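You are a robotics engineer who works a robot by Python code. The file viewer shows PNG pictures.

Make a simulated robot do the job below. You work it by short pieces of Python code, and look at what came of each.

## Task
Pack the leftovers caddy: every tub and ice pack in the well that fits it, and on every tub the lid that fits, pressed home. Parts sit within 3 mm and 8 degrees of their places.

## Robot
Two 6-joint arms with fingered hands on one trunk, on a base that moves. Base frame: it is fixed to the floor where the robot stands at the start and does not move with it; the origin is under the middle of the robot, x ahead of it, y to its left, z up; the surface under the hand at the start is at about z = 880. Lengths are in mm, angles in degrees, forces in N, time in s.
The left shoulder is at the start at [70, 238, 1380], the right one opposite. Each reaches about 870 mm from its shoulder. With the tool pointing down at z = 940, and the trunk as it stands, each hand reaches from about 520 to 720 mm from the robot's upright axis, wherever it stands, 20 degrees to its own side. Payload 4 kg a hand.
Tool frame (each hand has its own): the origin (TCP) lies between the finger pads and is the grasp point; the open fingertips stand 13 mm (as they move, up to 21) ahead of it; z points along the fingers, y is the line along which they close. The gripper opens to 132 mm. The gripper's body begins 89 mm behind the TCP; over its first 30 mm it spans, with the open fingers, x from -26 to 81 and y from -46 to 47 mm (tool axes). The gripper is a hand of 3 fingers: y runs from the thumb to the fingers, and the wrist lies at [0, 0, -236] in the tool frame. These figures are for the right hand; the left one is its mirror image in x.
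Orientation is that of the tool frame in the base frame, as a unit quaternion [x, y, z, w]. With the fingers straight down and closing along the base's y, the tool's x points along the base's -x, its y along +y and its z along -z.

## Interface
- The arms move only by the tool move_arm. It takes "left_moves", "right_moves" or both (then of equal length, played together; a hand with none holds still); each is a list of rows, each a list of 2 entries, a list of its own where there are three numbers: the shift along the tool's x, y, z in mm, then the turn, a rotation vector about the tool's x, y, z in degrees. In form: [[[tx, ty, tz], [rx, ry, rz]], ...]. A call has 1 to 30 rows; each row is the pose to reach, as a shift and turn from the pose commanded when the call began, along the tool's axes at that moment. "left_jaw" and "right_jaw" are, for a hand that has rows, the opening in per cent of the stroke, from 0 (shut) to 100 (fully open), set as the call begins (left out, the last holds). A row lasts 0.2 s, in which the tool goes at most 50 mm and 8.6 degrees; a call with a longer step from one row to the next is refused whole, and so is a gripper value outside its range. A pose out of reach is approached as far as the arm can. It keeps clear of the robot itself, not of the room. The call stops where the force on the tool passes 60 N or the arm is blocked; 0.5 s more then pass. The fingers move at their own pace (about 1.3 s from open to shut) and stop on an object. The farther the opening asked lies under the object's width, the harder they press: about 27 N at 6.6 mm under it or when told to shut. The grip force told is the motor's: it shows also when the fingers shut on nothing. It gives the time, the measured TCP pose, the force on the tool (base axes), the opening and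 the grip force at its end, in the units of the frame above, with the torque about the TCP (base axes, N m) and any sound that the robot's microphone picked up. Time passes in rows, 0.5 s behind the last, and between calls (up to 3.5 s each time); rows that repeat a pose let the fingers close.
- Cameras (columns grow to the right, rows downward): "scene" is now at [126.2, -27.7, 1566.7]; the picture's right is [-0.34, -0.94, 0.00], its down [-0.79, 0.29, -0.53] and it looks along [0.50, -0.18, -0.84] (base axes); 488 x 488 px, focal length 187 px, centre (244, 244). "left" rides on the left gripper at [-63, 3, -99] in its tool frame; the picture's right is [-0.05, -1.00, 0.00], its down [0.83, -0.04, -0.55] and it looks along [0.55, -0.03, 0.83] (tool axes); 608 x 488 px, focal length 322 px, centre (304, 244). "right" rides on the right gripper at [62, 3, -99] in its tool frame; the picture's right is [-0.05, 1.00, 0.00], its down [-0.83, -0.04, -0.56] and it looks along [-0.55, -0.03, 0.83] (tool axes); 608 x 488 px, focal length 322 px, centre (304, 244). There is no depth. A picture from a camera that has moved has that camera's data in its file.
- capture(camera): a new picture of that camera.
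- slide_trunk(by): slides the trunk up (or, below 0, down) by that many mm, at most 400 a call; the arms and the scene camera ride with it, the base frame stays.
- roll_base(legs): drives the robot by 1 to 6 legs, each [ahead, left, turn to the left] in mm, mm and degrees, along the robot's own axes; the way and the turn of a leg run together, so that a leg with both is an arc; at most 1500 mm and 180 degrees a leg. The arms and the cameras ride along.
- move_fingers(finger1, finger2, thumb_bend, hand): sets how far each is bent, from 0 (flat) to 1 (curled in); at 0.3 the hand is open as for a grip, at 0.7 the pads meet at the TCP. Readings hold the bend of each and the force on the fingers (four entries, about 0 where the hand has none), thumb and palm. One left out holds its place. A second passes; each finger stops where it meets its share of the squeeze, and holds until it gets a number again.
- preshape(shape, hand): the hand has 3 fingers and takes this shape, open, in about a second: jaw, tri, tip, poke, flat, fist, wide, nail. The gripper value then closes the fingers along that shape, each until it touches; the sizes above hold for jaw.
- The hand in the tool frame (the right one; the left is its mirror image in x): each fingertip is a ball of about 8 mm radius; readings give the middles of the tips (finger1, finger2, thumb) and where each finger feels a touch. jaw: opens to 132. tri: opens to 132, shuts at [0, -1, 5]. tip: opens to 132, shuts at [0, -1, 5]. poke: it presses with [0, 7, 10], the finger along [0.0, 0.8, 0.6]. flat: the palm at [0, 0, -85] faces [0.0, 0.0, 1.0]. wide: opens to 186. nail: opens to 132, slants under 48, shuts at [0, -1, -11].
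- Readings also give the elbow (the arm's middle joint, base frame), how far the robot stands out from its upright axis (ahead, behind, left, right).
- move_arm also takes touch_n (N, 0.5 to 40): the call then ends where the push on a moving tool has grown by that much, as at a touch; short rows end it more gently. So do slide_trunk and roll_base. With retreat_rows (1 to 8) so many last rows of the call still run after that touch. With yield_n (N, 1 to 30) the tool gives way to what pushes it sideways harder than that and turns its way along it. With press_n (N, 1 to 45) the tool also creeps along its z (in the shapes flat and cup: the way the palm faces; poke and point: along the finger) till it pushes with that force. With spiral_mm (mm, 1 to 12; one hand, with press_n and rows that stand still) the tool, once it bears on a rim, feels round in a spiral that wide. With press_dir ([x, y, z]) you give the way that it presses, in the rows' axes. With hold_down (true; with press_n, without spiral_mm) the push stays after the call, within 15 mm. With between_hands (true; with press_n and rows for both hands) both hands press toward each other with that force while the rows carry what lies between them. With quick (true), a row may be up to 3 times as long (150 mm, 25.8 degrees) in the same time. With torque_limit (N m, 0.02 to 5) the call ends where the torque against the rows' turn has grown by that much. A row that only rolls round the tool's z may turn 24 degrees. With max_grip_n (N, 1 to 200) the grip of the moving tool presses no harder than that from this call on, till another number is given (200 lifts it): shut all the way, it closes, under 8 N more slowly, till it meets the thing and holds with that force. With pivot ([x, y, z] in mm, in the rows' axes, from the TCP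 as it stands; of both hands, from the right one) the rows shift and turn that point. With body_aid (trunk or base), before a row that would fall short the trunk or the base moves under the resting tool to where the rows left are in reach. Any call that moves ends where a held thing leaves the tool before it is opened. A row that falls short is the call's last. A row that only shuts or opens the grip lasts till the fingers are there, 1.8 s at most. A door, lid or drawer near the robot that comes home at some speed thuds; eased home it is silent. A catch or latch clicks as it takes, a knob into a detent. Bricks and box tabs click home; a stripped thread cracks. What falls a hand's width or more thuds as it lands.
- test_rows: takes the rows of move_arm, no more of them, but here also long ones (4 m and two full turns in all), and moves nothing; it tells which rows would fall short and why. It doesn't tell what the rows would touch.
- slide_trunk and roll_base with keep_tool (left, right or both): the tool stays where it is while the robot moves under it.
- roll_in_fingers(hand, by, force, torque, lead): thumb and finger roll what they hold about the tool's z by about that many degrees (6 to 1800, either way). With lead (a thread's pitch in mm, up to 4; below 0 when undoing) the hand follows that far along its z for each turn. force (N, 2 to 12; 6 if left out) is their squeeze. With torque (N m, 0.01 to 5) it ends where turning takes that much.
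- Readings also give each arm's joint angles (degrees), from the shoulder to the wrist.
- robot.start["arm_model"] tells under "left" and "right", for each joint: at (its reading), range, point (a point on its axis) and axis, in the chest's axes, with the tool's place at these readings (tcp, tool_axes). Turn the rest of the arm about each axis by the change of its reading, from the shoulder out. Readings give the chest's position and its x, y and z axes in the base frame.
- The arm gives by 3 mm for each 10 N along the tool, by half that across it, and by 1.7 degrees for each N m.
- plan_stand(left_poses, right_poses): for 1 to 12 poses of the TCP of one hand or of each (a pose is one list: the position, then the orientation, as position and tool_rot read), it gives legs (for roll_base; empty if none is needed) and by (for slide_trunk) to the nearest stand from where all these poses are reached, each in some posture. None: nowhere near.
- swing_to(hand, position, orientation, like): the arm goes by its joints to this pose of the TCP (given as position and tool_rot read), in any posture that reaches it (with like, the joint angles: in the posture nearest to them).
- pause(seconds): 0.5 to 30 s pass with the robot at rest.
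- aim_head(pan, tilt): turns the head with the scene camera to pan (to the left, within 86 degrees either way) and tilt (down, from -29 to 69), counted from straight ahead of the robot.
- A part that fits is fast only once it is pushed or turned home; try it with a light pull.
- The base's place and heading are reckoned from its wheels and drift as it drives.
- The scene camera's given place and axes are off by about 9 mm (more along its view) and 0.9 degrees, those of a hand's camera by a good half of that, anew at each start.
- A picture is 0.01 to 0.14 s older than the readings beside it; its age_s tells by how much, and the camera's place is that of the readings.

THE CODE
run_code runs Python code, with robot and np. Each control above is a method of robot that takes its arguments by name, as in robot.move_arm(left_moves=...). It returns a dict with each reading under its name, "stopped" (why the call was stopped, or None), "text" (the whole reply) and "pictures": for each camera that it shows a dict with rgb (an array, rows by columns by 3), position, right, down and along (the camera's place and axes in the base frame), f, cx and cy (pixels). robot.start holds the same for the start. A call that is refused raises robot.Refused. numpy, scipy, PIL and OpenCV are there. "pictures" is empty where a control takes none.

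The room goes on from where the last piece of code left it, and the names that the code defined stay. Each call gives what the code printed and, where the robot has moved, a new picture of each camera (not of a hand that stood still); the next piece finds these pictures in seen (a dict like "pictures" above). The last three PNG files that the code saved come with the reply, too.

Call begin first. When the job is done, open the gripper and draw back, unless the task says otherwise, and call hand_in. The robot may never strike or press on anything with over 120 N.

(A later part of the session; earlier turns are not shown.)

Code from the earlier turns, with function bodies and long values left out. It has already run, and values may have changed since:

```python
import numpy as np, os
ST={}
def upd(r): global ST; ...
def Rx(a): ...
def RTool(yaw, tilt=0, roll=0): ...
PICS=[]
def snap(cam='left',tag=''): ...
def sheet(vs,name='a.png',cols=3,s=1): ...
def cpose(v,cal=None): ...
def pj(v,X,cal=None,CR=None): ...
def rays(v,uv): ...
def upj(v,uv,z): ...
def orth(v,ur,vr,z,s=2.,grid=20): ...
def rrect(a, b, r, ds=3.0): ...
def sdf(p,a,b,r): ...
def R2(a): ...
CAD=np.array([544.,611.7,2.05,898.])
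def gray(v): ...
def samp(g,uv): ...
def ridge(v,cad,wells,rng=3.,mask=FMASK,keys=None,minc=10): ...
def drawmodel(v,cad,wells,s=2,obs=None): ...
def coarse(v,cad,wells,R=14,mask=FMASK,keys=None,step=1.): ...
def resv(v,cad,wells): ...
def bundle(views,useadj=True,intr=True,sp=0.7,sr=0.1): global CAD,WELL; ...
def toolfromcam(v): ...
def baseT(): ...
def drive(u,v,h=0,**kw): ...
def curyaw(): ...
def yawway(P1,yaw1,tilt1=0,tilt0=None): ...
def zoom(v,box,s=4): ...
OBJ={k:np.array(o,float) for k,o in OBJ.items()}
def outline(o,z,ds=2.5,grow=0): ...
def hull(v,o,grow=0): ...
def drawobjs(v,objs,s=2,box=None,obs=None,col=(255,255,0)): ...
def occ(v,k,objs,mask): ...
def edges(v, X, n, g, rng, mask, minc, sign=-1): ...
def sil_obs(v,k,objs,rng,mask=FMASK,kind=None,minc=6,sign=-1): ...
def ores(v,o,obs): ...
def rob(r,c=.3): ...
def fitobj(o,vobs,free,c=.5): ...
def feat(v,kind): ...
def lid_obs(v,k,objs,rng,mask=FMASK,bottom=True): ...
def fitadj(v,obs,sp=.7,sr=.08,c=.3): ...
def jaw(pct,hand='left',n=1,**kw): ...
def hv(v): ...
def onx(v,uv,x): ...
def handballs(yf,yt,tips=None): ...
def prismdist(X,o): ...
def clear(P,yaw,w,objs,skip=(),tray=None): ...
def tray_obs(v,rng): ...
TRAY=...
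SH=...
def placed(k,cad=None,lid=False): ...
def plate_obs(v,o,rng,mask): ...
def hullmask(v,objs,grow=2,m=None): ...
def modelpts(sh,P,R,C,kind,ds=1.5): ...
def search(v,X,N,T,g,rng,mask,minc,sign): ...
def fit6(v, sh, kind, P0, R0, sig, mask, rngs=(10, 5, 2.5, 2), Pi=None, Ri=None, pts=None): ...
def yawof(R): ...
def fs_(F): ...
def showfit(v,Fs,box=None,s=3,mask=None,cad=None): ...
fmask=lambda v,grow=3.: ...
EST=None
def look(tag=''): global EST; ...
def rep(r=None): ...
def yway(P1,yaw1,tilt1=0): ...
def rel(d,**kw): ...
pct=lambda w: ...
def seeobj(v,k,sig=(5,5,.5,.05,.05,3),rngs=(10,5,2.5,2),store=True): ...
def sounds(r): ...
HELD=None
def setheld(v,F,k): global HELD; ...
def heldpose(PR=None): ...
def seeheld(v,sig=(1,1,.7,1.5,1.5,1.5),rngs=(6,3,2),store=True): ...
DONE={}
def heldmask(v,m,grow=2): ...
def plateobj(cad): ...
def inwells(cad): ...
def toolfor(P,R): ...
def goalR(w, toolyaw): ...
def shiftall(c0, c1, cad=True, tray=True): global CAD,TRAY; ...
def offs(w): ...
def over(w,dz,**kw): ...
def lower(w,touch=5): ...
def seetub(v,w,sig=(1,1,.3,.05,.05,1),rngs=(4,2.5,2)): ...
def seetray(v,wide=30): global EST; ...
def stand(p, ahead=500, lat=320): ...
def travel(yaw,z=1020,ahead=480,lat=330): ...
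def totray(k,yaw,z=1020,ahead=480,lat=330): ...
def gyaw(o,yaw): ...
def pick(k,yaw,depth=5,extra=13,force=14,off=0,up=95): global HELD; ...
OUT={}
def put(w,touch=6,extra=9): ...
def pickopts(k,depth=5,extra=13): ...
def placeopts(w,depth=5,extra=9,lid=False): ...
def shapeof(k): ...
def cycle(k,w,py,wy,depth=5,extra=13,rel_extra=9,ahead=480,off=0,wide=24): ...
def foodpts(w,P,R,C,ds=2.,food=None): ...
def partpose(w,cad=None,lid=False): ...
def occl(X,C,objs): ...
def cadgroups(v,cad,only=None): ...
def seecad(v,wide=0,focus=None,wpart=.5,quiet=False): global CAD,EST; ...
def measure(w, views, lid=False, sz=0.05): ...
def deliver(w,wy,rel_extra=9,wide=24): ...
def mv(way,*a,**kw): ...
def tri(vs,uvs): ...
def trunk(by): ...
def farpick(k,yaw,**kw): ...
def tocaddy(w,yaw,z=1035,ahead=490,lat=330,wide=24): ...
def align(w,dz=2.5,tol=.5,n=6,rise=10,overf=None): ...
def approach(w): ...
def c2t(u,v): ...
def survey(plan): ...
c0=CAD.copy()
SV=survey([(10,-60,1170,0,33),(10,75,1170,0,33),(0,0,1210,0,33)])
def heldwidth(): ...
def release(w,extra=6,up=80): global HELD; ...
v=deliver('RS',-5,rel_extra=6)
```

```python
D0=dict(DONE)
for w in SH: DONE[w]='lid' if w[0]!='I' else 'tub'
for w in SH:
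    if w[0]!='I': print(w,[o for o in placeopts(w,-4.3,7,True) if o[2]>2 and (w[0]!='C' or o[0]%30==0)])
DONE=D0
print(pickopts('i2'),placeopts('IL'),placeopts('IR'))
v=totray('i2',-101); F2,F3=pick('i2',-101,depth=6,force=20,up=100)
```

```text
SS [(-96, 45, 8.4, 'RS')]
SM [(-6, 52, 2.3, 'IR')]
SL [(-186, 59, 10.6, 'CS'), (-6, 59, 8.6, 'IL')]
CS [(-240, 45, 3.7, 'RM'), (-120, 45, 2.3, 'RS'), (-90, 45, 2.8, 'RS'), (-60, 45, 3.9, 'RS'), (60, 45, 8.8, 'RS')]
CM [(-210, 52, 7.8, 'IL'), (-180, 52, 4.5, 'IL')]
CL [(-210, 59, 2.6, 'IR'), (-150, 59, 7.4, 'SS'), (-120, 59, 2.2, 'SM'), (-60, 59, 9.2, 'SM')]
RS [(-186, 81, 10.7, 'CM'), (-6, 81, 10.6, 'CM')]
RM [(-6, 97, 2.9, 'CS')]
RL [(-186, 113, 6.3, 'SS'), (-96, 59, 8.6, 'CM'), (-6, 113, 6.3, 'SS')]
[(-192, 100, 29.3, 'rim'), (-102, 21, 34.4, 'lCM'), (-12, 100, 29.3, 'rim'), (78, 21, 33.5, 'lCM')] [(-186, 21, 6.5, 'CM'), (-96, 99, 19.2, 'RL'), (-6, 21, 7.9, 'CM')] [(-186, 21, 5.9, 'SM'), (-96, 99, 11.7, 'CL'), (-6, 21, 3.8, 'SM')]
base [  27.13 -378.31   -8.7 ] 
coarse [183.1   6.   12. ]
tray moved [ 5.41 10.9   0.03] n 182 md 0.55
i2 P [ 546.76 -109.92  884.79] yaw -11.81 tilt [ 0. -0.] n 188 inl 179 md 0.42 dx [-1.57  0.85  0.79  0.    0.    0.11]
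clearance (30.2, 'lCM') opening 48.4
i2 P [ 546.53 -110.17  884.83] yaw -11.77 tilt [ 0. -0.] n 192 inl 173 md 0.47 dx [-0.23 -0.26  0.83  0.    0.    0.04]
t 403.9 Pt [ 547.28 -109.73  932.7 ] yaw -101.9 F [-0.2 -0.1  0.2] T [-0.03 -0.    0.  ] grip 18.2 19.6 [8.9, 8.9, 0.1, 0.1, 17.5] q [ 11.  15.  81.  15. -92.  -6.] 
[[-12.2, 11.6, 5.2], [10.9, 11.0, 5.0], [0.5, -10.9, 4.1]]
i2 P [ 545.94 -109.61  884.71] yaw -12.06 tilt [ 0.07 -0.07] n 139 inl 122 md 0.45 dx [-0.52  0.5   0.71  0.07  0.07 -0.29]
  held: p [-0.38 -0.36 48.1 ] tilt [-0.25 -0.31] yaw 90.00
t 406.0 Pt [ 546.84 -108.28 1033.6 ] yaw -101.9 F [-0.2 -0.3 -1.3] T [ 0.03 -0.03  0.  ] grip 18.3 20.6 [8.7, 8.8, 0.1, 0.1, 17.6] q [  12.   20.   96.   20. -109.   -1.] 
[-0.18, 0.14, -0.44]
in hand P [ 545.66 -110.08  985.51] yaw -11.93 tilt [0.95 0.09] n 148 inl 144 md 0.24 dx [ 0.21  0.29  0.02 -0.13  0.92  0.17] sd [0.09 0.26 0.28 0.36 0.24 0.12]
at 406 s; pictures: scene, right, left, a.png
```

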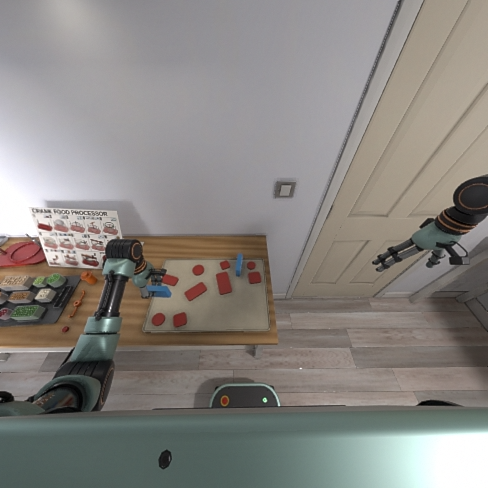

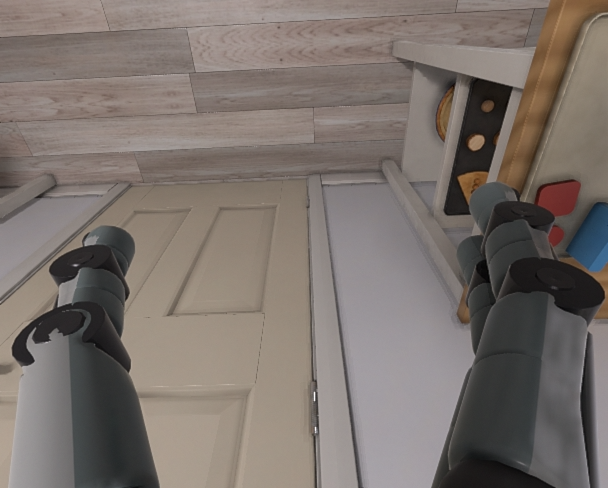

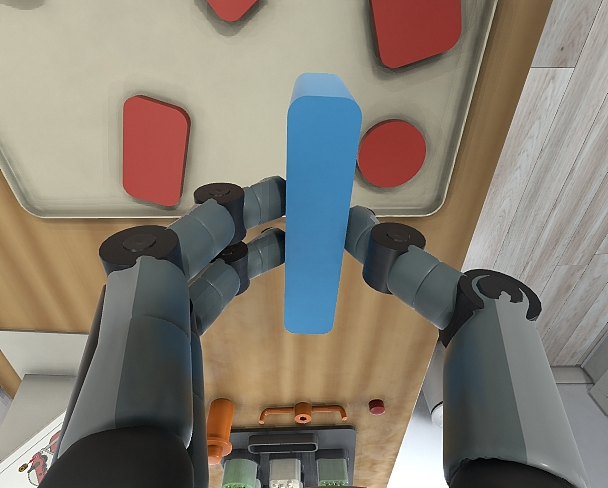

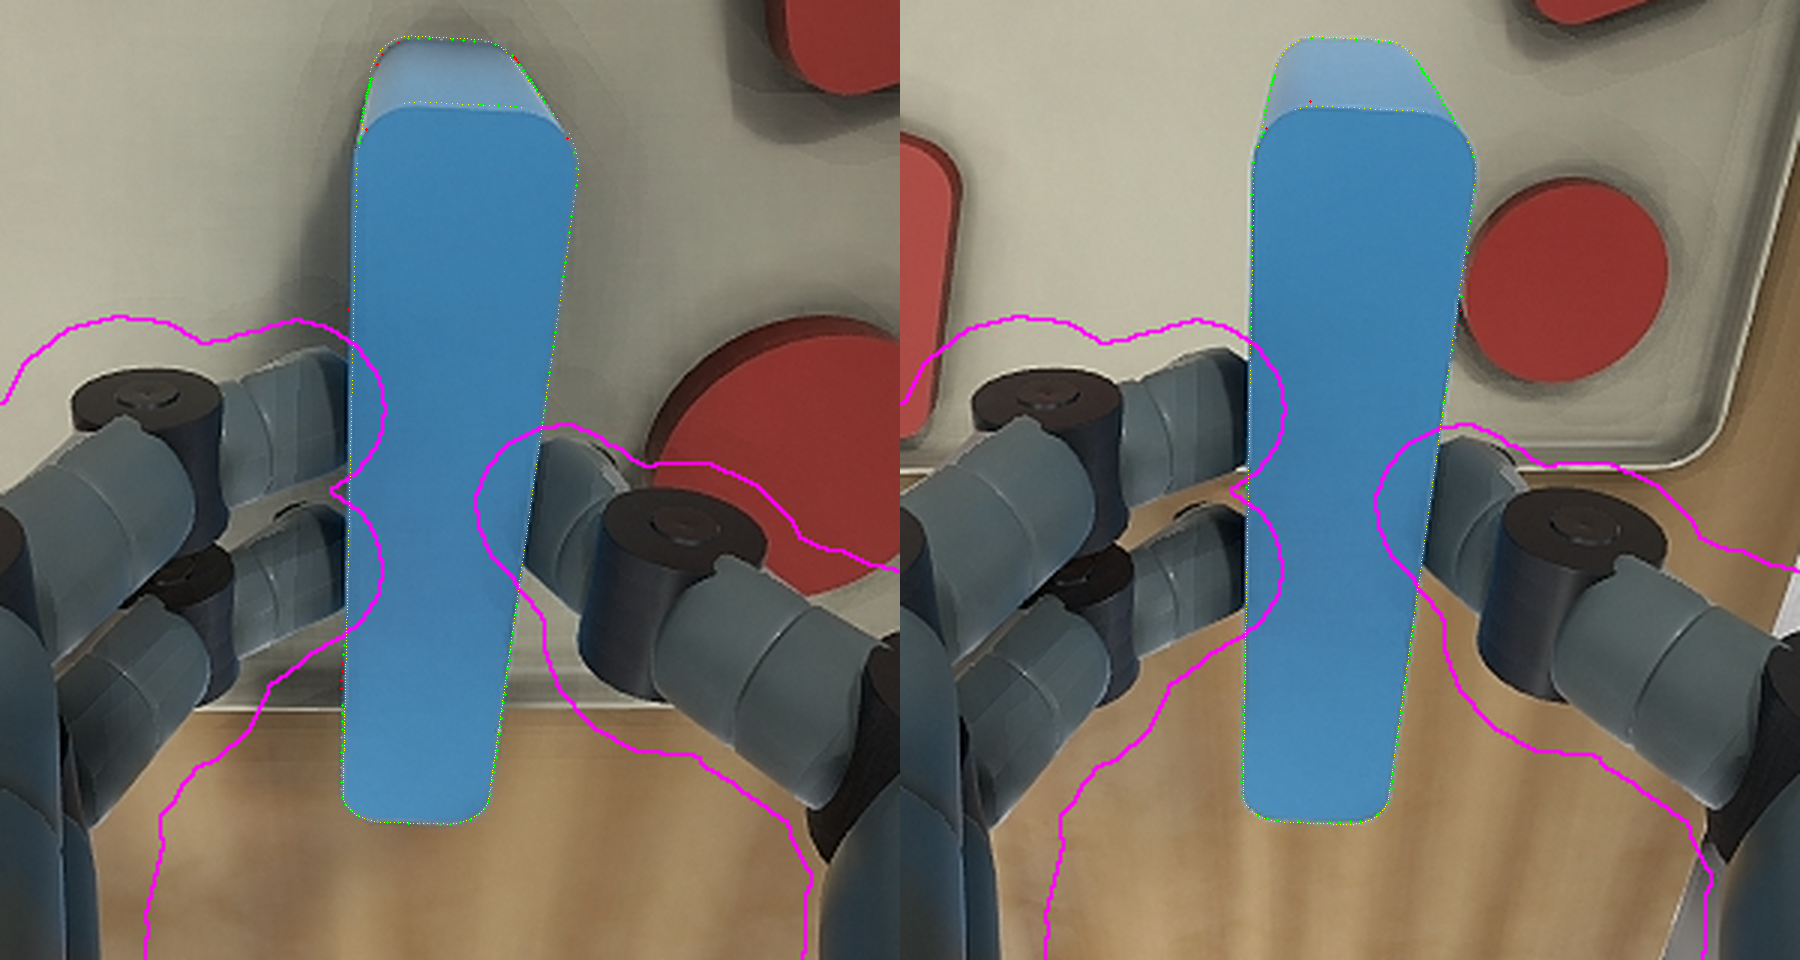

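```python
SH['IL']=SH['IR']=(22,100,6.3,56); HELD['sh']=SH['IL']
OBJ['i2']=OUT['i2']; v2=PICS[-2]; F2=seeobj(v2,'i2',sig=(3,3,.6,.15,.15,3),store=False); setheld(v2,F2,'i2'); del OBJ['i2']
F=seeheld(PICS[-1],sig=(1,1,.5,.5,.5,1))
v=deliver('IL',-6,rel_extra=7)
```

```text
i2 P [ 546.03 -109.27  884.16] yaw -11.98 tilt [ 0.12 -0.08] n 149 inl 132 md 0.31 dx [-0.38  0.82  0.16  0.08  0.12 -0.22]
  held: p [-0.03 -0.34 48.64] tilt [-0.26 -0.26] yaw 90.07
in hand P [ 545.78 -109.62  984.68] yaw -12.01 tilt [ 0.82 -0.04] n 150 inl 148 md 0.14 dx [ 0.07  0.3  -0.26 -0.02  0.74  0.02] sd [0.08 0.24 0.23 0.3  0.22 0.11]
  held: p [ 0.11 -1.04 48.9 ] tilt [-0.08  0.47] yaw 90.10
base [164.08 426.33  -9.4 ] 
coarse [267.4   7.5 -10.5]
caddy [679.93 510.35  -6.71] moved [ 6.52 -9.7  -0.96] rims 12/0.36 plate 27/0.04 parts 275/0.18 dz -0.69
caddy [680.17 509.54  -6.8 ] moved [ 0.23 -0.81 -0.08] rims 0/9.00 plate 25/0.14 parts 144/0.16 dz -1.12
offset of part from well [ 0.09 -0.94] z over rim 5.62 rot [-0.11  0.19  0.32]
offset of part from well [-0.6   0.32] z over rim 2.99 rot [ 0.23 -0.09 -0.2 ]
offset of part from well [-0.03  0.1 ] z over rim 2.50 rot [ 0.29 -0.01 -0.22]
in hand P [698.46 675.33 906.57] yaw 83.19 tilt [-0.3  -1.08] n 155 inl 137 md 0.32 dx [ 0.18 -0.5   0.72  0.79 -0.3   0.25] sd [0.13 0.08 0.28 0.3  0.23 0.13]
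t 421.2 Pt [697.23 676.77 948.3 ] yaw -7.0 F [-1.  -0.4  1. ] T [-0.   -0.02 -0.05] grip 17.9 19.7 [8.7, 9.9, 0.0, 0.1, 18.7] q [ 13.  14.  81.  13. -94.  90.] STOP: stopped in row 6 (left hand): the force on the tool changed by as much as was asked; the commanded pose now lies on the row's line, as far along as the tool got
caddy [680.45 511.25  -6.84] moved [-0.5   1.29  0.  ] rims 0/9.00 plate 28/0.25 parts 121/0.14 dz -0.48
offset of part from well [0.17 0.98] z over rim -3.80 rot [ 0.24 -0.17 -0.22]
in hand P [698.25 677.03 900.24] yaw 82.92 tilt [-0.9  -0.49] n 159 inl 130 md 0.36 dx [-0.15 -0.45  0.69  0.25 -0.73 -0.04] sd [0.13 0.09 0.28 0.31 0.22 0.13]
Traceback (most recent call last):
  File "code54", line 5, in <module>
    v=deliver('IL',-6,rel_extra=7)
  File "code42", line 96, in deliver
    v=put(w,extra=rel_extra); measure(w,[v]); seecad(v,quiet=True); P,R=partpose(w); ims.append(showfit(v,[dict(P=P,R=R,sh=SH[w])],(160,30,460,274),2,None,CAD))
  File "code36", line 5, in put
    F=seeheld(v,store=False); showfit(v,[F],(170,30,470,380),3,None,CAD).save('a.png'); raise RuntimeError('not down')
                                                                                        ^^^^^^^^^^^^^^^^^^^^^^^^^^^^^^
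RuntimeError: not down
at 421 s; pictures: scene, right, left, a.png
```

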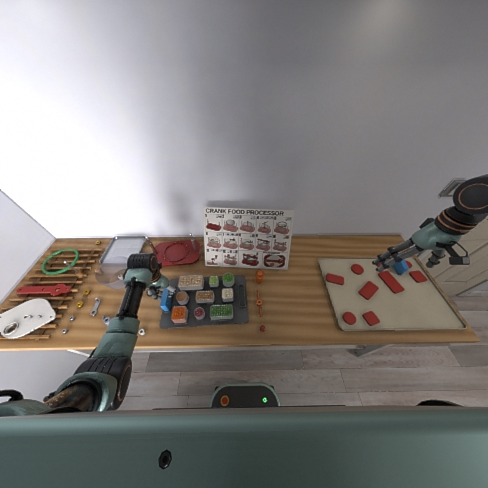

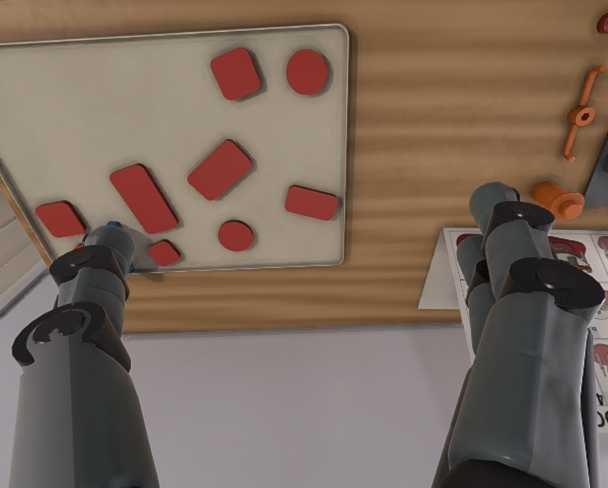

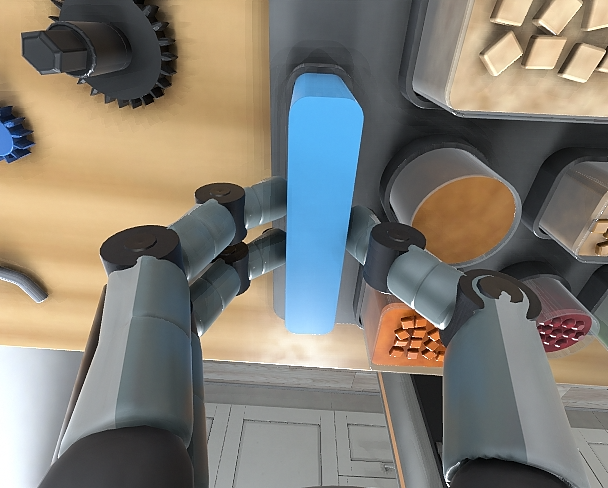

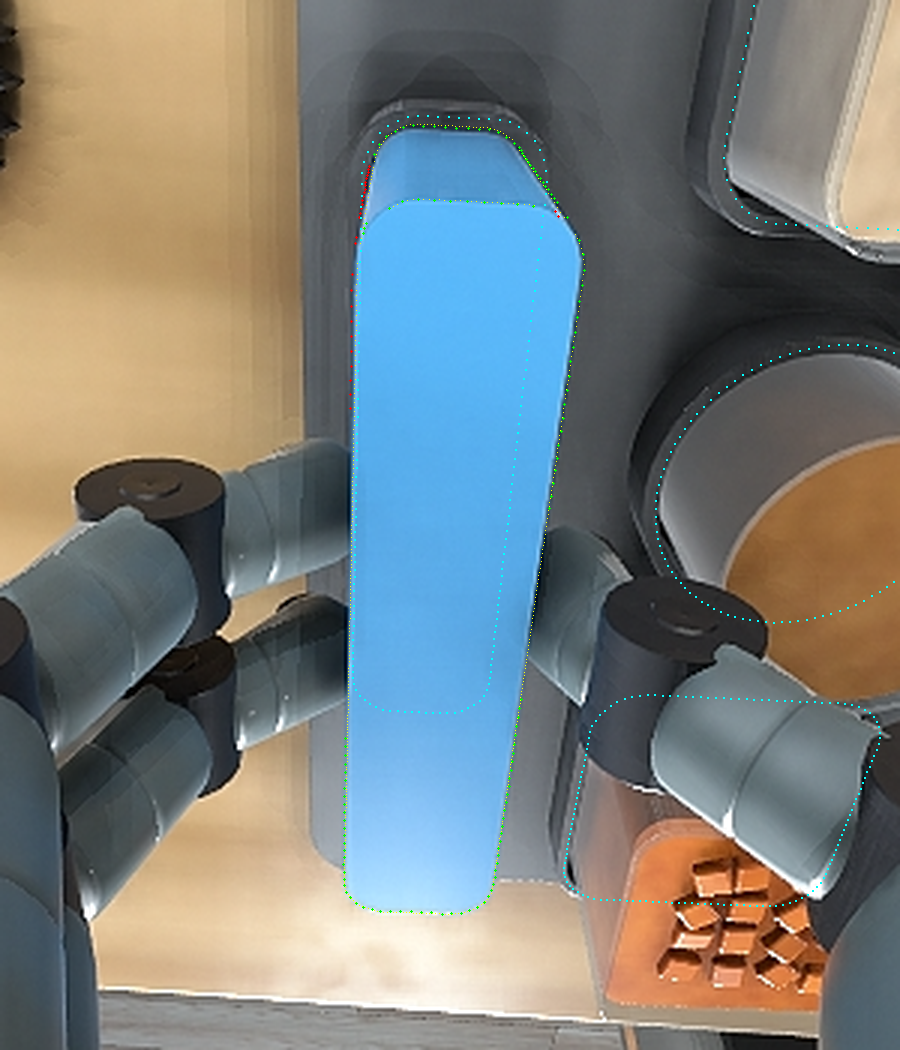

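```python
w='IL'
rel([0,-0.8,0.5],hold=1); v=look(); seecad(v); offs(w)
v=put(w,touch=5,extra=7); measure(w,[v])
```

```text
t 421.8 Pt [696.79 674.59 948.  ] yaw -7.0 F [-0.8 -0.6 -0.4] T [ 0.04 -0.02  0.05] grip 17.9 19.7 [9.2, 9.7, 0.1, 0.1, 18.4] q [ 13.  13.  81.  12. -94.  90.] 
caddy [680.34 509.26  -6.78] moved [-0.1  -1.99  0.06] rims 0/9.00 plate 26/0.17 parts 123/0.14 dz 0.64
offset of part from well [-0.39 -0.06] z over rim -4.19 rot [ 0.24 -0.1  -0.19]
t 423.7 Pt [696.68 676.52 936.3 ] yaw -7.0 F [-1.7  1.2  1.3] T [-0.01 -0.03 -0.03] grip 17.9 20.4 [9.3, 9.8, 0.1, 0.1, 18.3] q [ 13.  13.  79.  12. -92.  90.] 
caddy [680.81 509.38  -6.95] moved [ 0.46  0.12 -0.18] rims 0/9.00 plate 25/0.30 parts 113/0.18 dz -0.23
offset of part from well [-0.19 -0.18] z over rim -15.77 rot [ 0.24 -0.18 -0.09]
open to 30.3 clear (6.7, 'CM')
t 425.0 Pt [695.84 675.48 935.6 ] yaw -7.0 F [-0.2  0.8  0.1] T [-0.03  0.01  0.02] grip 30.1 0.1 [0.0, 0.0, 0.0, 0.0, 0.1] q [ 13.  13.  79.  12. -92.  90.] 
t 427.6 Pt [ 697.67  676.75 1016.3 ] yaw -7.0 F [-0.6  0.3  0.8] T [ 0.03 -0.02 -0.03] grip 104.9 0.0 [0.1, 0.0, 0.1, 0.1, 0.1] q [  14.   16.   92.   15. -106.   93.] 
caddy [679.57 509.93  -6.81] moved [-1.24  0.56  0.14] rims 0/9.00 plate 62/0.31 parts 354/0.25 dz -1.29
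IL part offset [ 0.62 -0.35  0.3   0.01] n 84 md 0.63
at 428 s; pictures: scene, left, a.png
```

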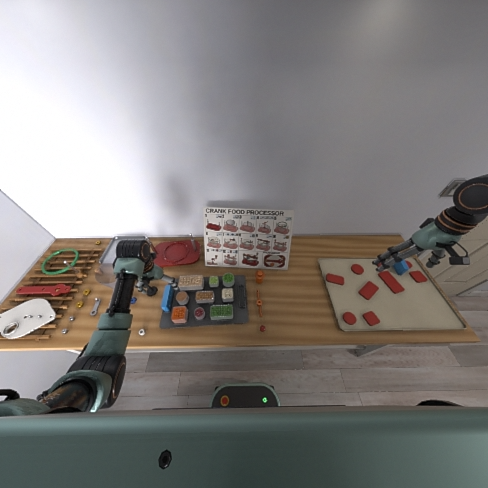

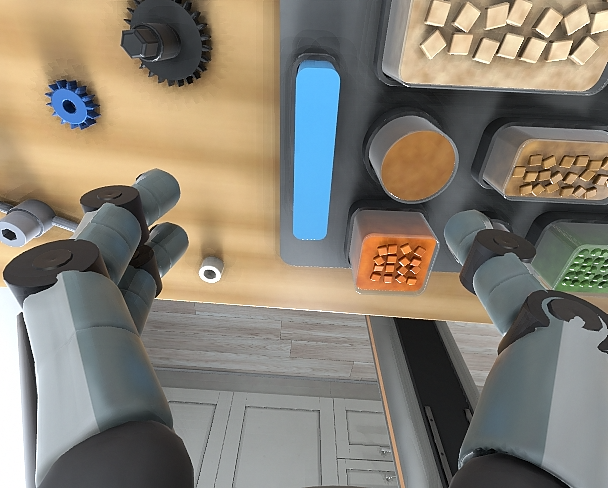

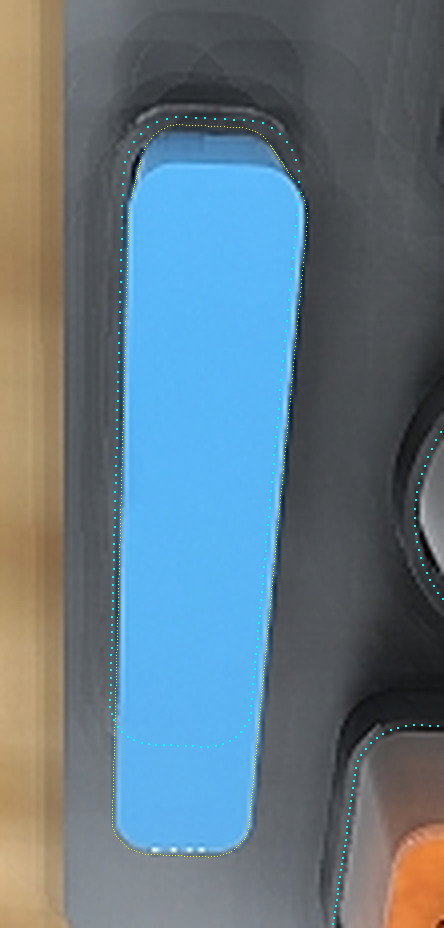

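```python
def put(w,touch=4,extra=7):
    for i in range(3):
        v=lower(w,touch); z=heldpose()[0][2]-CAD[3]
        if z<-12.8 or z>-2.5 or i==2: break
        d,e=offs(w); rel([-.7*d[0],-.7*d[1],.5],hold=1,show=False); v=look(); seecad(v,quiet=True)
    if z>-12.8:
        F=seeheld(v,store=False); showfit(v,[F],(170,30,470,380),3,None,CAD).save('a.png'); raise RuntimeError('not down')
    return release(w,extra)
print(pickopts('i1'))
F2,F3=farpick('i1',-16,depth=5,force=20)
if np.abs(F3['x'][:3]).max()>1.2 or np.abs(F3['x'][3:]).max()>1.8: raise RuntimeError('slip?')
F=seeheld(HELD['v'],sig=(1,1,.5,.3,.3,1))
v=deliver('IR',-187,rel_extra=7)
```

```text
[(-197, 22, 31.1, 'lCS'), (-107, 99, 29.3, 'rim'), (-17, 22, 32.5, 'lCS'), (73, 99, 29.3, 'rim')]
base [  58.87 -678.26  -10.3 ] 
coarse [179.4   4.  -10. ]
tray moved [  4.66 -10.4   -0.13] n 178 md 0.25
tray moved [-0.71  1.57 -0.03] n 244 md 0.31
i1 P [ 678.93 -475.79  884.6 ] yaw 73.00 tilt [-0. -0.] n 182 inl 178 md 0.22 dx [ 1.36 -0.05  0.6   0.   -0.    0.04]
clearance (29.7, 'lCS') opening 55.4
i1 P [ 678.05 -476.51  884.49] yaw 73.05 tilt [ 0. -0.] n 184 inl 181 md 0.21 dx [-0.87 -0.73  0.49  0.    0.    0.05]
t 441.1 Pt [ 677.16 -475.5   934.5 ] yaw -17.2 F [-0.1  0.4  0.6] T [-0.01  0.03  0.03] grip 16.4 20.0 [9.6, 9.1, 0.1, 0.1, 18.5] q [ 29.   9.  66.   8. -94.  79.] 
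[[-12.2, 11.7, 4.9], [12.9, 12.2, 5.3], [0.1, -10.2, 4.0]]
i1 P [ 677.75 -475.98  884.39] yaw 72.48 tilt [0.03 0.07] n 131 inl 116 md 0.21 dx [-0.27  0.6   0.39 -0.07  0.03 -0.57]
  held: p [-0.21  0.36 50.68] tilt [-0.13  0.03] yaw 89.76
t 443.0 Pt [ 678.45 -475.68 1015.9 ] yaw -17.3 F [ 0.1  0.  -0.9] T [-0.02 -0.01  0.  ] grip 16.2 20.2 [10.4, 8.9, 0.0, 0.1, 19.2] q [  31.   10.   77.    9. -108.   80.] 
[-0.41, -0.01, -0.87]
in hand P [ 678.11 -478.59  963.05] yaw 72.24 tilt [1.02 1.3 ] n 144 inl 138 md 0.17 dx [ 0.33 -0.05  0.14 -1.32  0.82 -0.22] sd [0.31 0.12 0.25 0.26 0.4  0.12]
[-932.0, 8.0]
in hand P [ 678.45 -477.69  963.05] yaw 72.16 tilt [0.44 0.37] n 147 inl 117 md 0.33 dx [ 0.1  -0.06  0.16 -0.4   0.24 -0.3 ] sd [0.24 0.1  0.25 0.27 0.25 0.12]
  held: p [-0.21 -0.11 50.52] tilt [-0.24  0.48] yaw 89.45
base [124.25  95.09 -10.2 ] 
coarse [261.1   3.  -12. ]
caddy [689.5  488.29  -7.75] moved [  3.22 -12.6   -0.79] rims 11/0.11 plate 27/0.23 parts 286/0.25 dz -1.58
caddy [688.74 488.01  -7.55] moved [-0.76 -0.28  0.21] rims 0/9.00 plate 28/0.29 parts 140/0.18 dz -0.82
offset of part from well [-0.68 -0.78] z over rim 5.12 rot [ 0.24 -0.2  -0.27]
offset of part from well [ 0.61 -0.42] z over rim 3.09 rot [-0.24 -0.07 -0.3 ]
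offset of part from well [-0.25  0.01] z over rim 2.47 rot [-0.08 -0.03  0.2 ]
in hand P [664.97 334.62 906.96] yaw -97.01 tilt [-0.41  1.15] n 149 inl 135 md 0.37 dx [-0.79  1.14  1.13 -1.08 -0.38  0.26] sd [0.23 0.1  0.26 0.28 0.32 0.14]
t 462.6 Pt [665.31 337.59 937.7 ] yaw -186.8 F [-1.2 -0.4 -0.6] T [-0.01  0.04 -0.06] grip 16.3 19.4 [10.3, 9.7, 0.0, 0.0, 19.4] q [ 13.  14.  80.  14. -93. -89.] 
caddy [690.22 488.99  -7.5 ] moved [ 1.61  0.13 -0.04] rims 0/9.00 plate 31/0.26 parts 106/0.14 dz -0.15
offset of part from well [ 0.78 -0.02] z over rim -16.10 rot [-0.08  0.01  0.13]
open to 30.5 clear (4.7, 'SM')
t 463.9 Pt [663.86 337.15 939.5 ] yaw -186.8 F [-0.2  0.  -0.4] T [0.01 0.03 0.02] grip 29.2 0.1 [0.0, 0.1, 0.1, 0.1, 0.0] q [ 13.  14.  80.  14. -93. -89.] 
t 466.5 Pt [ 664.62  337.17 1018.9 ] yaw -186.9 F [-0.3  0.2 -0.5] T [0.04 0.01 0.02] grip 104.8 0.2 [0.1, 0.1, 0.1, 0.1, 0.0] q [  14.   17.   92.   18. -106.  -86.] 
caddy [689.39 489.13  -7.82] moved [-0.84  0.14 -0.31] rims 0/9.00 plate 64/0.27 parts 360/0.27 dz -0.92
IR part offset [0.29 0.56 0.26 0.01] n 84 md 0.60
at 466 s; pictures: scene, right, left, a.png
```

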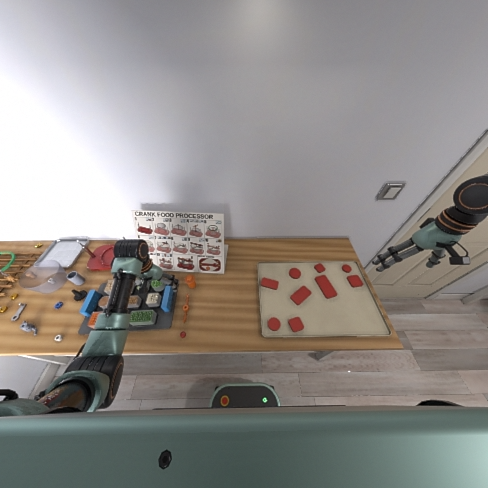

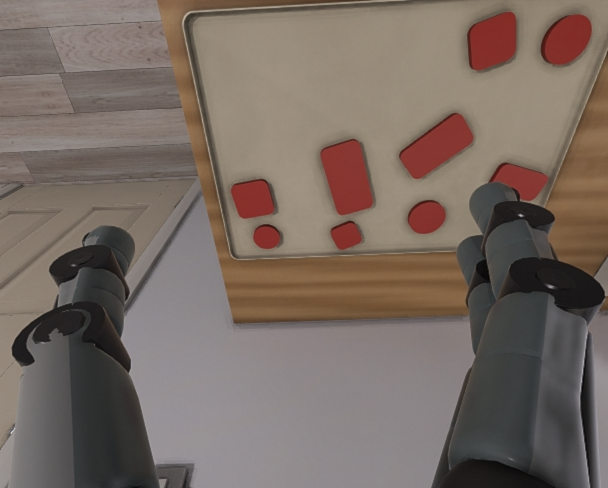

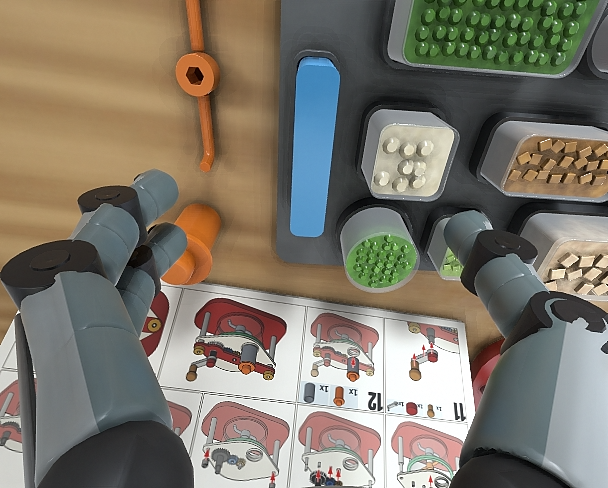

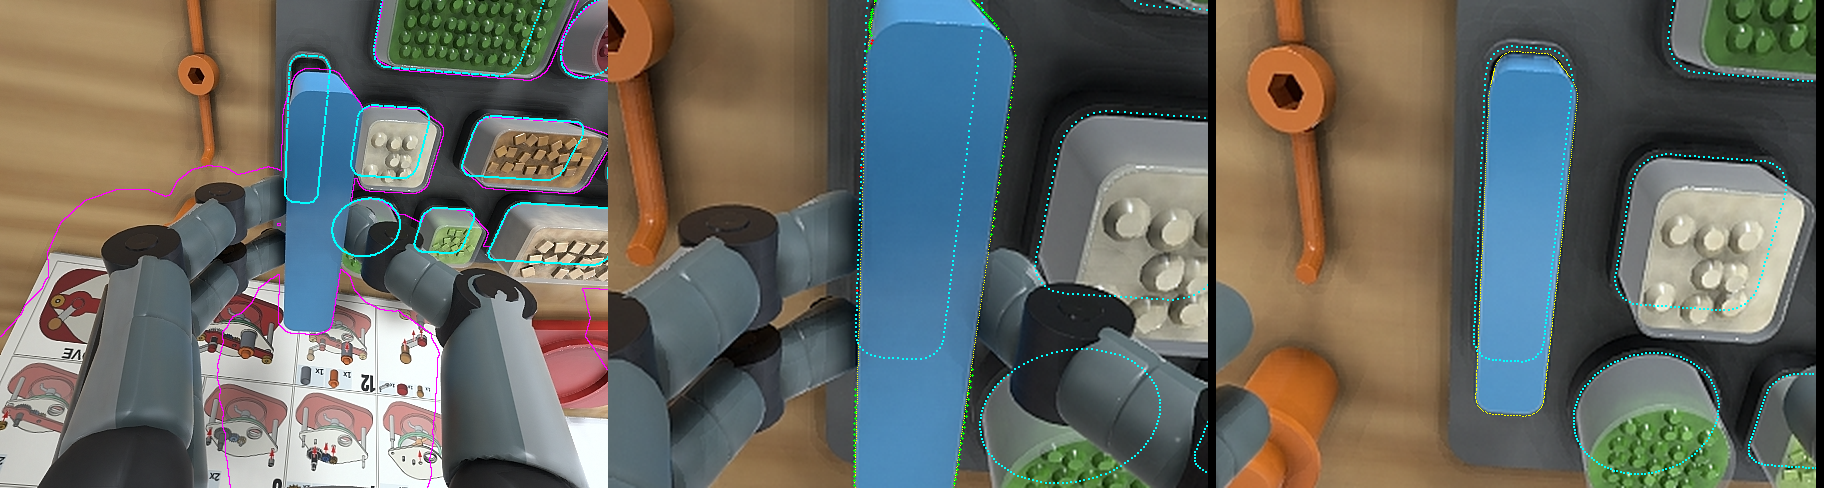

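```python
ZF=888.5
for k in OBJ: print(k,[o for o in pickopts(k,-4.3,12) if k[1]!='C' or o[0]%60==0])
k='lSL'; v=totray(k,-92); o=OBJ[k]; y,wd=gyaw(o,-92); print(y,wd)
mv(yway(np.r_[o[:2],935],y),jaw=pct(wd+13),hold=2,show=False)
v=look(); F=seeobj(v,k); y,wd=gyaw(o,-92)
print(ST['left_grip_width'],ST['left_fingertips'])
Rg=RTool(y); print(clear(np.r_[o[:2],897],y,ST['left_grip_width']+2,OBJ,[k],TRAY))
mv([(np.r_[o[:2],925],Rg),(np.r_[o[:2],904],Rg)],step=10,hold=2)
v1=look(); F1=seeobj(v1,k); print(EST[0])
mv([(np.r_[o[:2],893],Rg)],step=1.5,touch_n=2.5)
v1=look(); F1=seeobj(v1,k); print(EST[0],ST['left_fingertips'],ST.get('left_touch'),ST['left_finger forces'])
showfit(v1,[F1],(150,130,470,340),4,F1['mask']).save('a.png')
```

```text
lRS [(-209, 81, -10.8, 'rim'), (-119, 45, 29.8, 'rim'), (-29, 81, -14.5, 'rim'), (61, 45, 17.3, 'rim')]
lCL [(-240, 59, 19.3, 'lRM'), (-180, 59, 33.4, 'rim'), (-120, 59, 8.9, 'rim'), (-60, 59, 13.5, 'rim'), (0, 59, 42.1, 'lRS'), (60, 59, 13.9, 'rim')]
lSS [(-167, 45, 0.1, 'rim'), (-77, 45, -12.2, 'rim'), (13, 45, 11.3, 'rim')]
lCS [(-240, 45, -3.2, 'lSL'), (-180, 45, 11.8, 'rim'), (-120, 45, -7.6, 'rim'), (-60, 45, -4.7, 'rim'), (0, 45, 17.9, 'rim'), (60, 45, -3.9, 'lSL')]
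lSL [(-183, 59, -4.3, 'rim'), (-93, 59, -1.3, 'lCS'), (-3, 59, -2.5, 'rim')]
lRL [(-176, 59, 30.3, 'lRM'), (-86, 113, -3.6, 'lSS'), (4, 59, 26.3, 'lRM')]
lRM [(-244, 52, 45.8, 'lCL'), (-154, 97, 33.1, 'lRL'), (-64, 52, 32.9, 'lCL'), (26, 97, 37.6, 'lRL')]
lSM [(-174, 52, 19.8, 'lCM'), (-84, 52, -3.5, 'rim'), (6, 52, 11.2, 'rim')]
lCM [(-240, 52, -2.1, 'rim'), (-180, 52, 1.0, 'rim'), (-120, 52, -1.4, 'rim'), (-60, 52, 4.3, 'rim'), (0, 52, -2.1, 'rim'), (60, 52, -5.3, 'rim')]
base [  52.74 -798.64  -10.  ] 
coarse [326.1  14.    4. ]
tray moved [12.97  3.3  -0.01] n 416 md 0.31
-92.73931553327533 59.35578050473301
lSL P [ 606.95 -548.26  883.82] yaw -2.65 tilt [0. 0.] n 173 inl 170 md 0.12 dx [-0.03 -0.63 -0.18 -0.    0.    0.09]
70.9 [[-11.9, 42.6, 5.3], [13.0, 42.7, 5.4], [-0.1, -45.4, 3.8]]
(-2.2, 'lCS')
t 477.0 Pt [ 604.99 -546.96  905.3 ] yaw -92.6 F [ 0.5 -0.2  1.2] T [-0.01 -0.    0.02] grip 72.4 0.2 [0.1, 0.0, 0.1, 0.1, 0.1] q [ 16.  14.  69.  13. -86.   3.] 
lSL P [ 607.83 -548.8   885.15] yaw -2.65 tilt [ 0. -0.] n 175 inl 173 md 0.17 dx [ 0.88 -0.55  1.15  0.    0.   -0.  ]
[ 607.73 -548.88  906.6 ]
t 479.2 Pt [ 606.09 -547.67  898.3 ] yaw -92.8 F [-0.1 -0.3 -0.2] T [0.02 0.02 0.04] grip 72.5 0.1 [0.1, 0.2, 0.0, 0.0, 0.0] q [ 16.  14.  68.  13. -84.   2.] STOP: stopped in row 8 (left hand): the force on the tool changed by as much as was asked; the commanded pose now lies on the row's line, as far along as the tool got
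lSL P [ 606.27 -547.35  883.4 ] yaw -2.58 tilt [0.   0.01] n 179 inl 177 md 0.19 dx [-1.56  1.45 -0.6  -0.01  0.    0.07]
[ 607.08 -547.73  896.96] [[-11.8, 44.7, 5.0], [12.3, 43.8, 4.5], [-0.1, -45.4, 3.8]] None [0.1, 0.2, 0.0, 0.0, 0.0, 0.0]
at 479 s; pictures: scene, right, left, a.png
```

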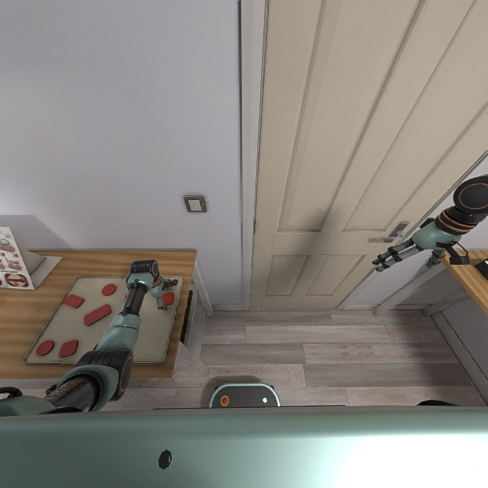

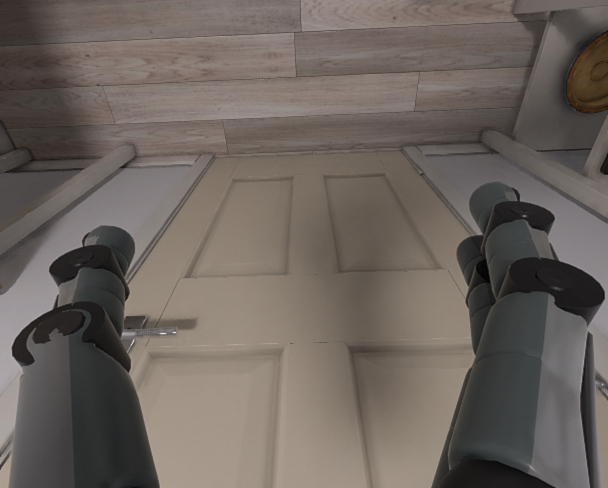

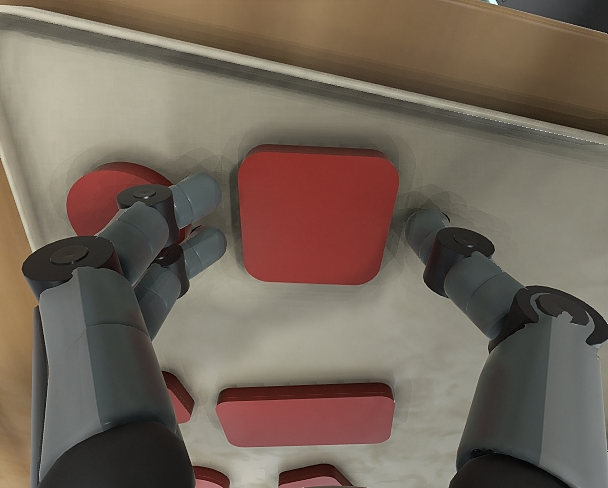

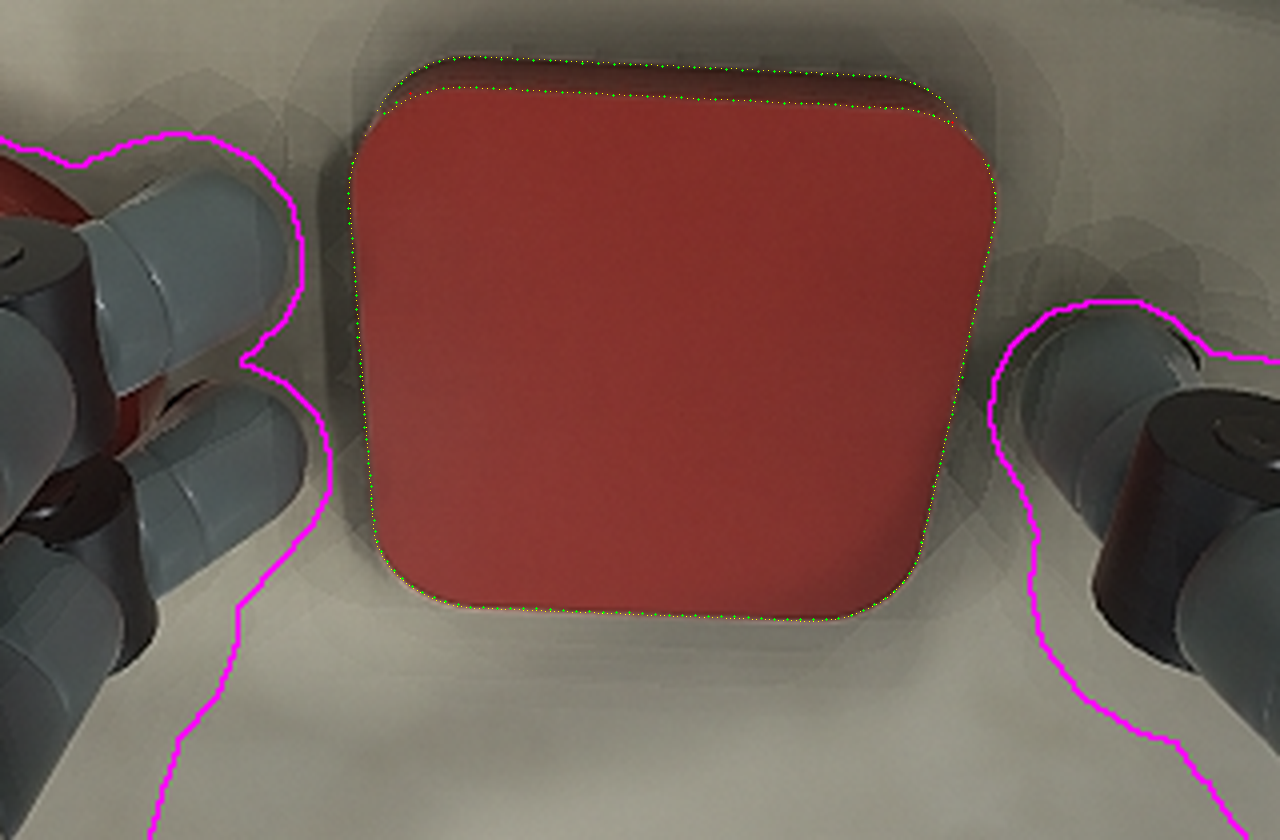

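```python
Rg=RTool(y)@Rx(-1.0)
mv([(EST[0]+[0,0,.5],Rg)],hold=1,jaw=pct(wd+5)); print(ST['left_fingertips'])
r=upd(robot.move_arm(left_moves=[[[0,0,0],[0,0,0]]]*5,press_n=3)); rep(); v1=look(); F1=seeobj(v1,k); print(EST[0]-F1['P'],ST['left_fingertips'],ST.get('left_touch'))
r=jaw(0,n=3,max_grip_n=10,press_n=3); rep(); print(r['left_fingertips'],r.get('left_touch'))
v2=look(); F2=seeobj(v2,k,sig=(3,3,.7,1,1,3),store=False); setheld(v2,F2,k)
showfit(v2,[F2],(150,130,470,340),3,F2['mask']).save('a.png')
```

```text
t 480.0 Pt [ 604.42 -545.46  898.1 ] yaw -92.8 F [ 0.3  0.3 -0.6] T [0.01 0.   0.02] grip 57.8 0.0 [0.4, 0.4, 0.1, 0.0, 0.7] q [ 16.  14.  68.  13. -84.   2.] 
[[-12.3, 37.7, 5.2], [12.8, 36.8, 5.9], [0.2, -37.2, 3.7]]
t 481.2 Pt [ 603.12 -548.15  898.6 ] yaw -92.8 F [-0.4  1.4  1.9] T [ 0.03  0.1  -0.01] grip 65.0 0.0 [0.0, 0.3, 0.1, 0.0, 2.5] q [ 16.  14.  68.  13. -84.   2.] 
lSL P [ 606.34 -547.1   883.71] yaw -3.35 tilt [0. 0.] n 151 inl 143 md 0.15 dx [ 0.08  0.26 -0.29 -0.    0.   -0.77]
[ 0.32 -0.39 13.77] [[-12.1, 39.8, 5.1], [12.0, 39.4, 5.0], [0.3, -42.2, 4.1]] [None, None, [0.7, -46.8, 14.1]]
t 482.3 Pt [ 603.51 -548.52  898.7 ] yaw -92.8 F [-0.9 -0.2  4.2] T [-0.   -0.07  0.01] grip 55.0 10.3 [4.5, 4.6, 0.0, 0.1, 8.0] q [ 16.  14.  68.  13. -84.   2.] 
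[[-11.8, 33.5, 5.1], [11.8, 34.1, 5.6], [0.6, -37.7, 4.0]] [[-11.3, 29.8, 7.2], [12.6, 29.3, 6.7], [0.3, -32.6, 5.2]]
lSL P [ 604.63 -547.4   883.79] yaw -2.89 tilt [0.17 0.09] n 132 inl 129 md 0.12 dx [-1.69 -0.29 -0.21 -0.09  0.17  0.46]
  held: p [ 0.4  -2.67 13.71] tilt [-0.04  0.67] yaw 90.01
at 482 s; pictures: scene, left, a.png
```

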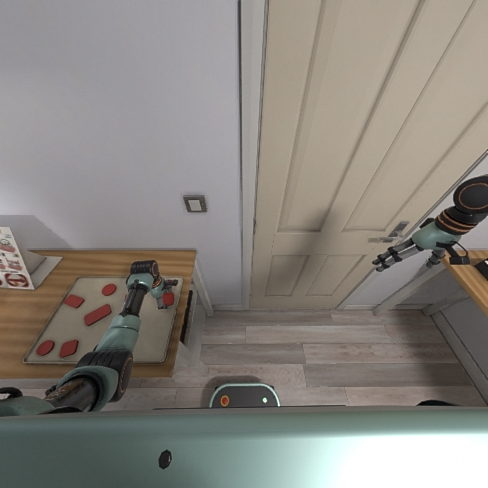

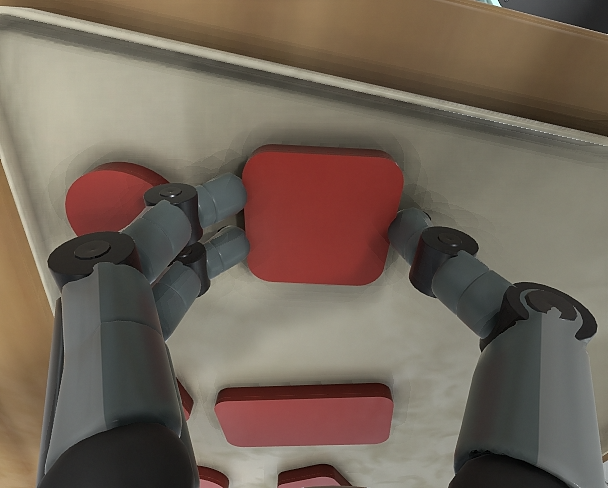

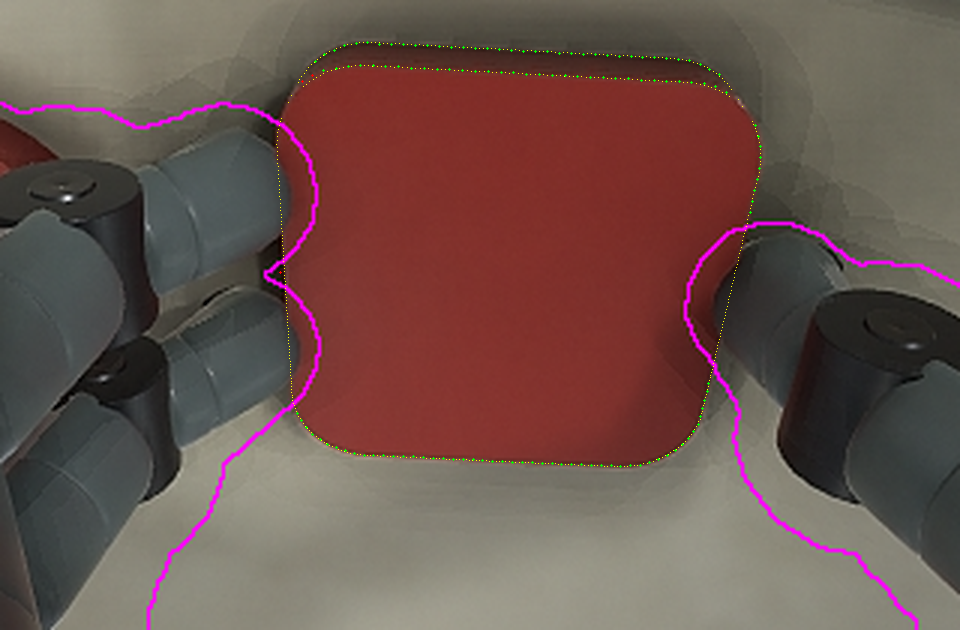

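```python
rel([0,0,12],step=3,hold=1); v=look(); F=seeheld(v,store=False); print(ST['left_fingertips'],ST.get('left_touch'))
rel([0,0,60],hold=2); v3=look(); F3=seeheld(v3,store=False); print(ST['left_fingertips'],ST.get('left_touch'))
OUT[k]=OBJ.pop(k); seetray(v3,0); seeobj(v3,'lCS')
showfit(v3,[F3],(150,130,470,340),3,F3['mask']).save('a.png')
```

```text
t 483.5 Pt [ 604.   -547.19  908.3 ] yaw -92.8 F [-0.4  0.5 -0.2] T [-0.   -0.01 -0.02] grip 54.5 10.0 [4.9, 4.9, 0.1, 0.1, 9.8] q [ 15.  14.  71.  14. -86.   3.] 
in hand P [ 605.6  -547.9   895.29] yaw -2.85 tilt [-0.18 -0.16] n 131 inl 125 md 0.15 dx [ 0.07 -0.01  0.17  0.13 -0.23 -0.09] sd [0.21 0.16 0.38 0.46 0.64 0.37]
[[-11.8, 33.5, 5.1], [11.8, 34.1, 5.6], [0.6, -37.7, 4.0]] [[-12.0, 28.2, 5.1], [10.8, 28.6, 4.5], [0.2, -30.9, 4.3]]
t 484.5 Pt [ 604.11 -546.71  953.  ] yaw -92.7 F [-0.1  0.5  0.9] T [-0.04  0.01  0.01] grip 28.3 0.0 [0.1, 0.1, 0.0, 0.1, 0.1] q [ 14.  16.  80.  15. -94.   5.] STOP: stopped in row 3 (left hand): the held thing left the tool; the commanded pose is now the measured one
  >> stopped in row 3 (left hand): the held thing left the tool; the commanded pose is now the measured one
in hand P [ 605.1  -545.79  940.04] yaw -2.75 tilt [-0.24 -0.04] n 0 inl 0 md 9.00 dx [ 0.  0. -0.  0. -0.  0.] sd [1.  1.  0.7 1.5 1.5 1.5]
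[[-12.3, 20.6, 5.5], [12.0, 20.6, 4.9], [0.3, -21.9, 3.7]] None
tray moved [0.66 2.53 0.06] n 249 md 0.34
lCS P [ 683.01 -547.29  884.02] yaw -9.63 tilt [-0. -0.] n 80 inl 78 md 0.11 dx [ 2.84 -2.46  0.02  0.   -0.    0.  ]
at 485 s; pictures: scene, left, a.png
```

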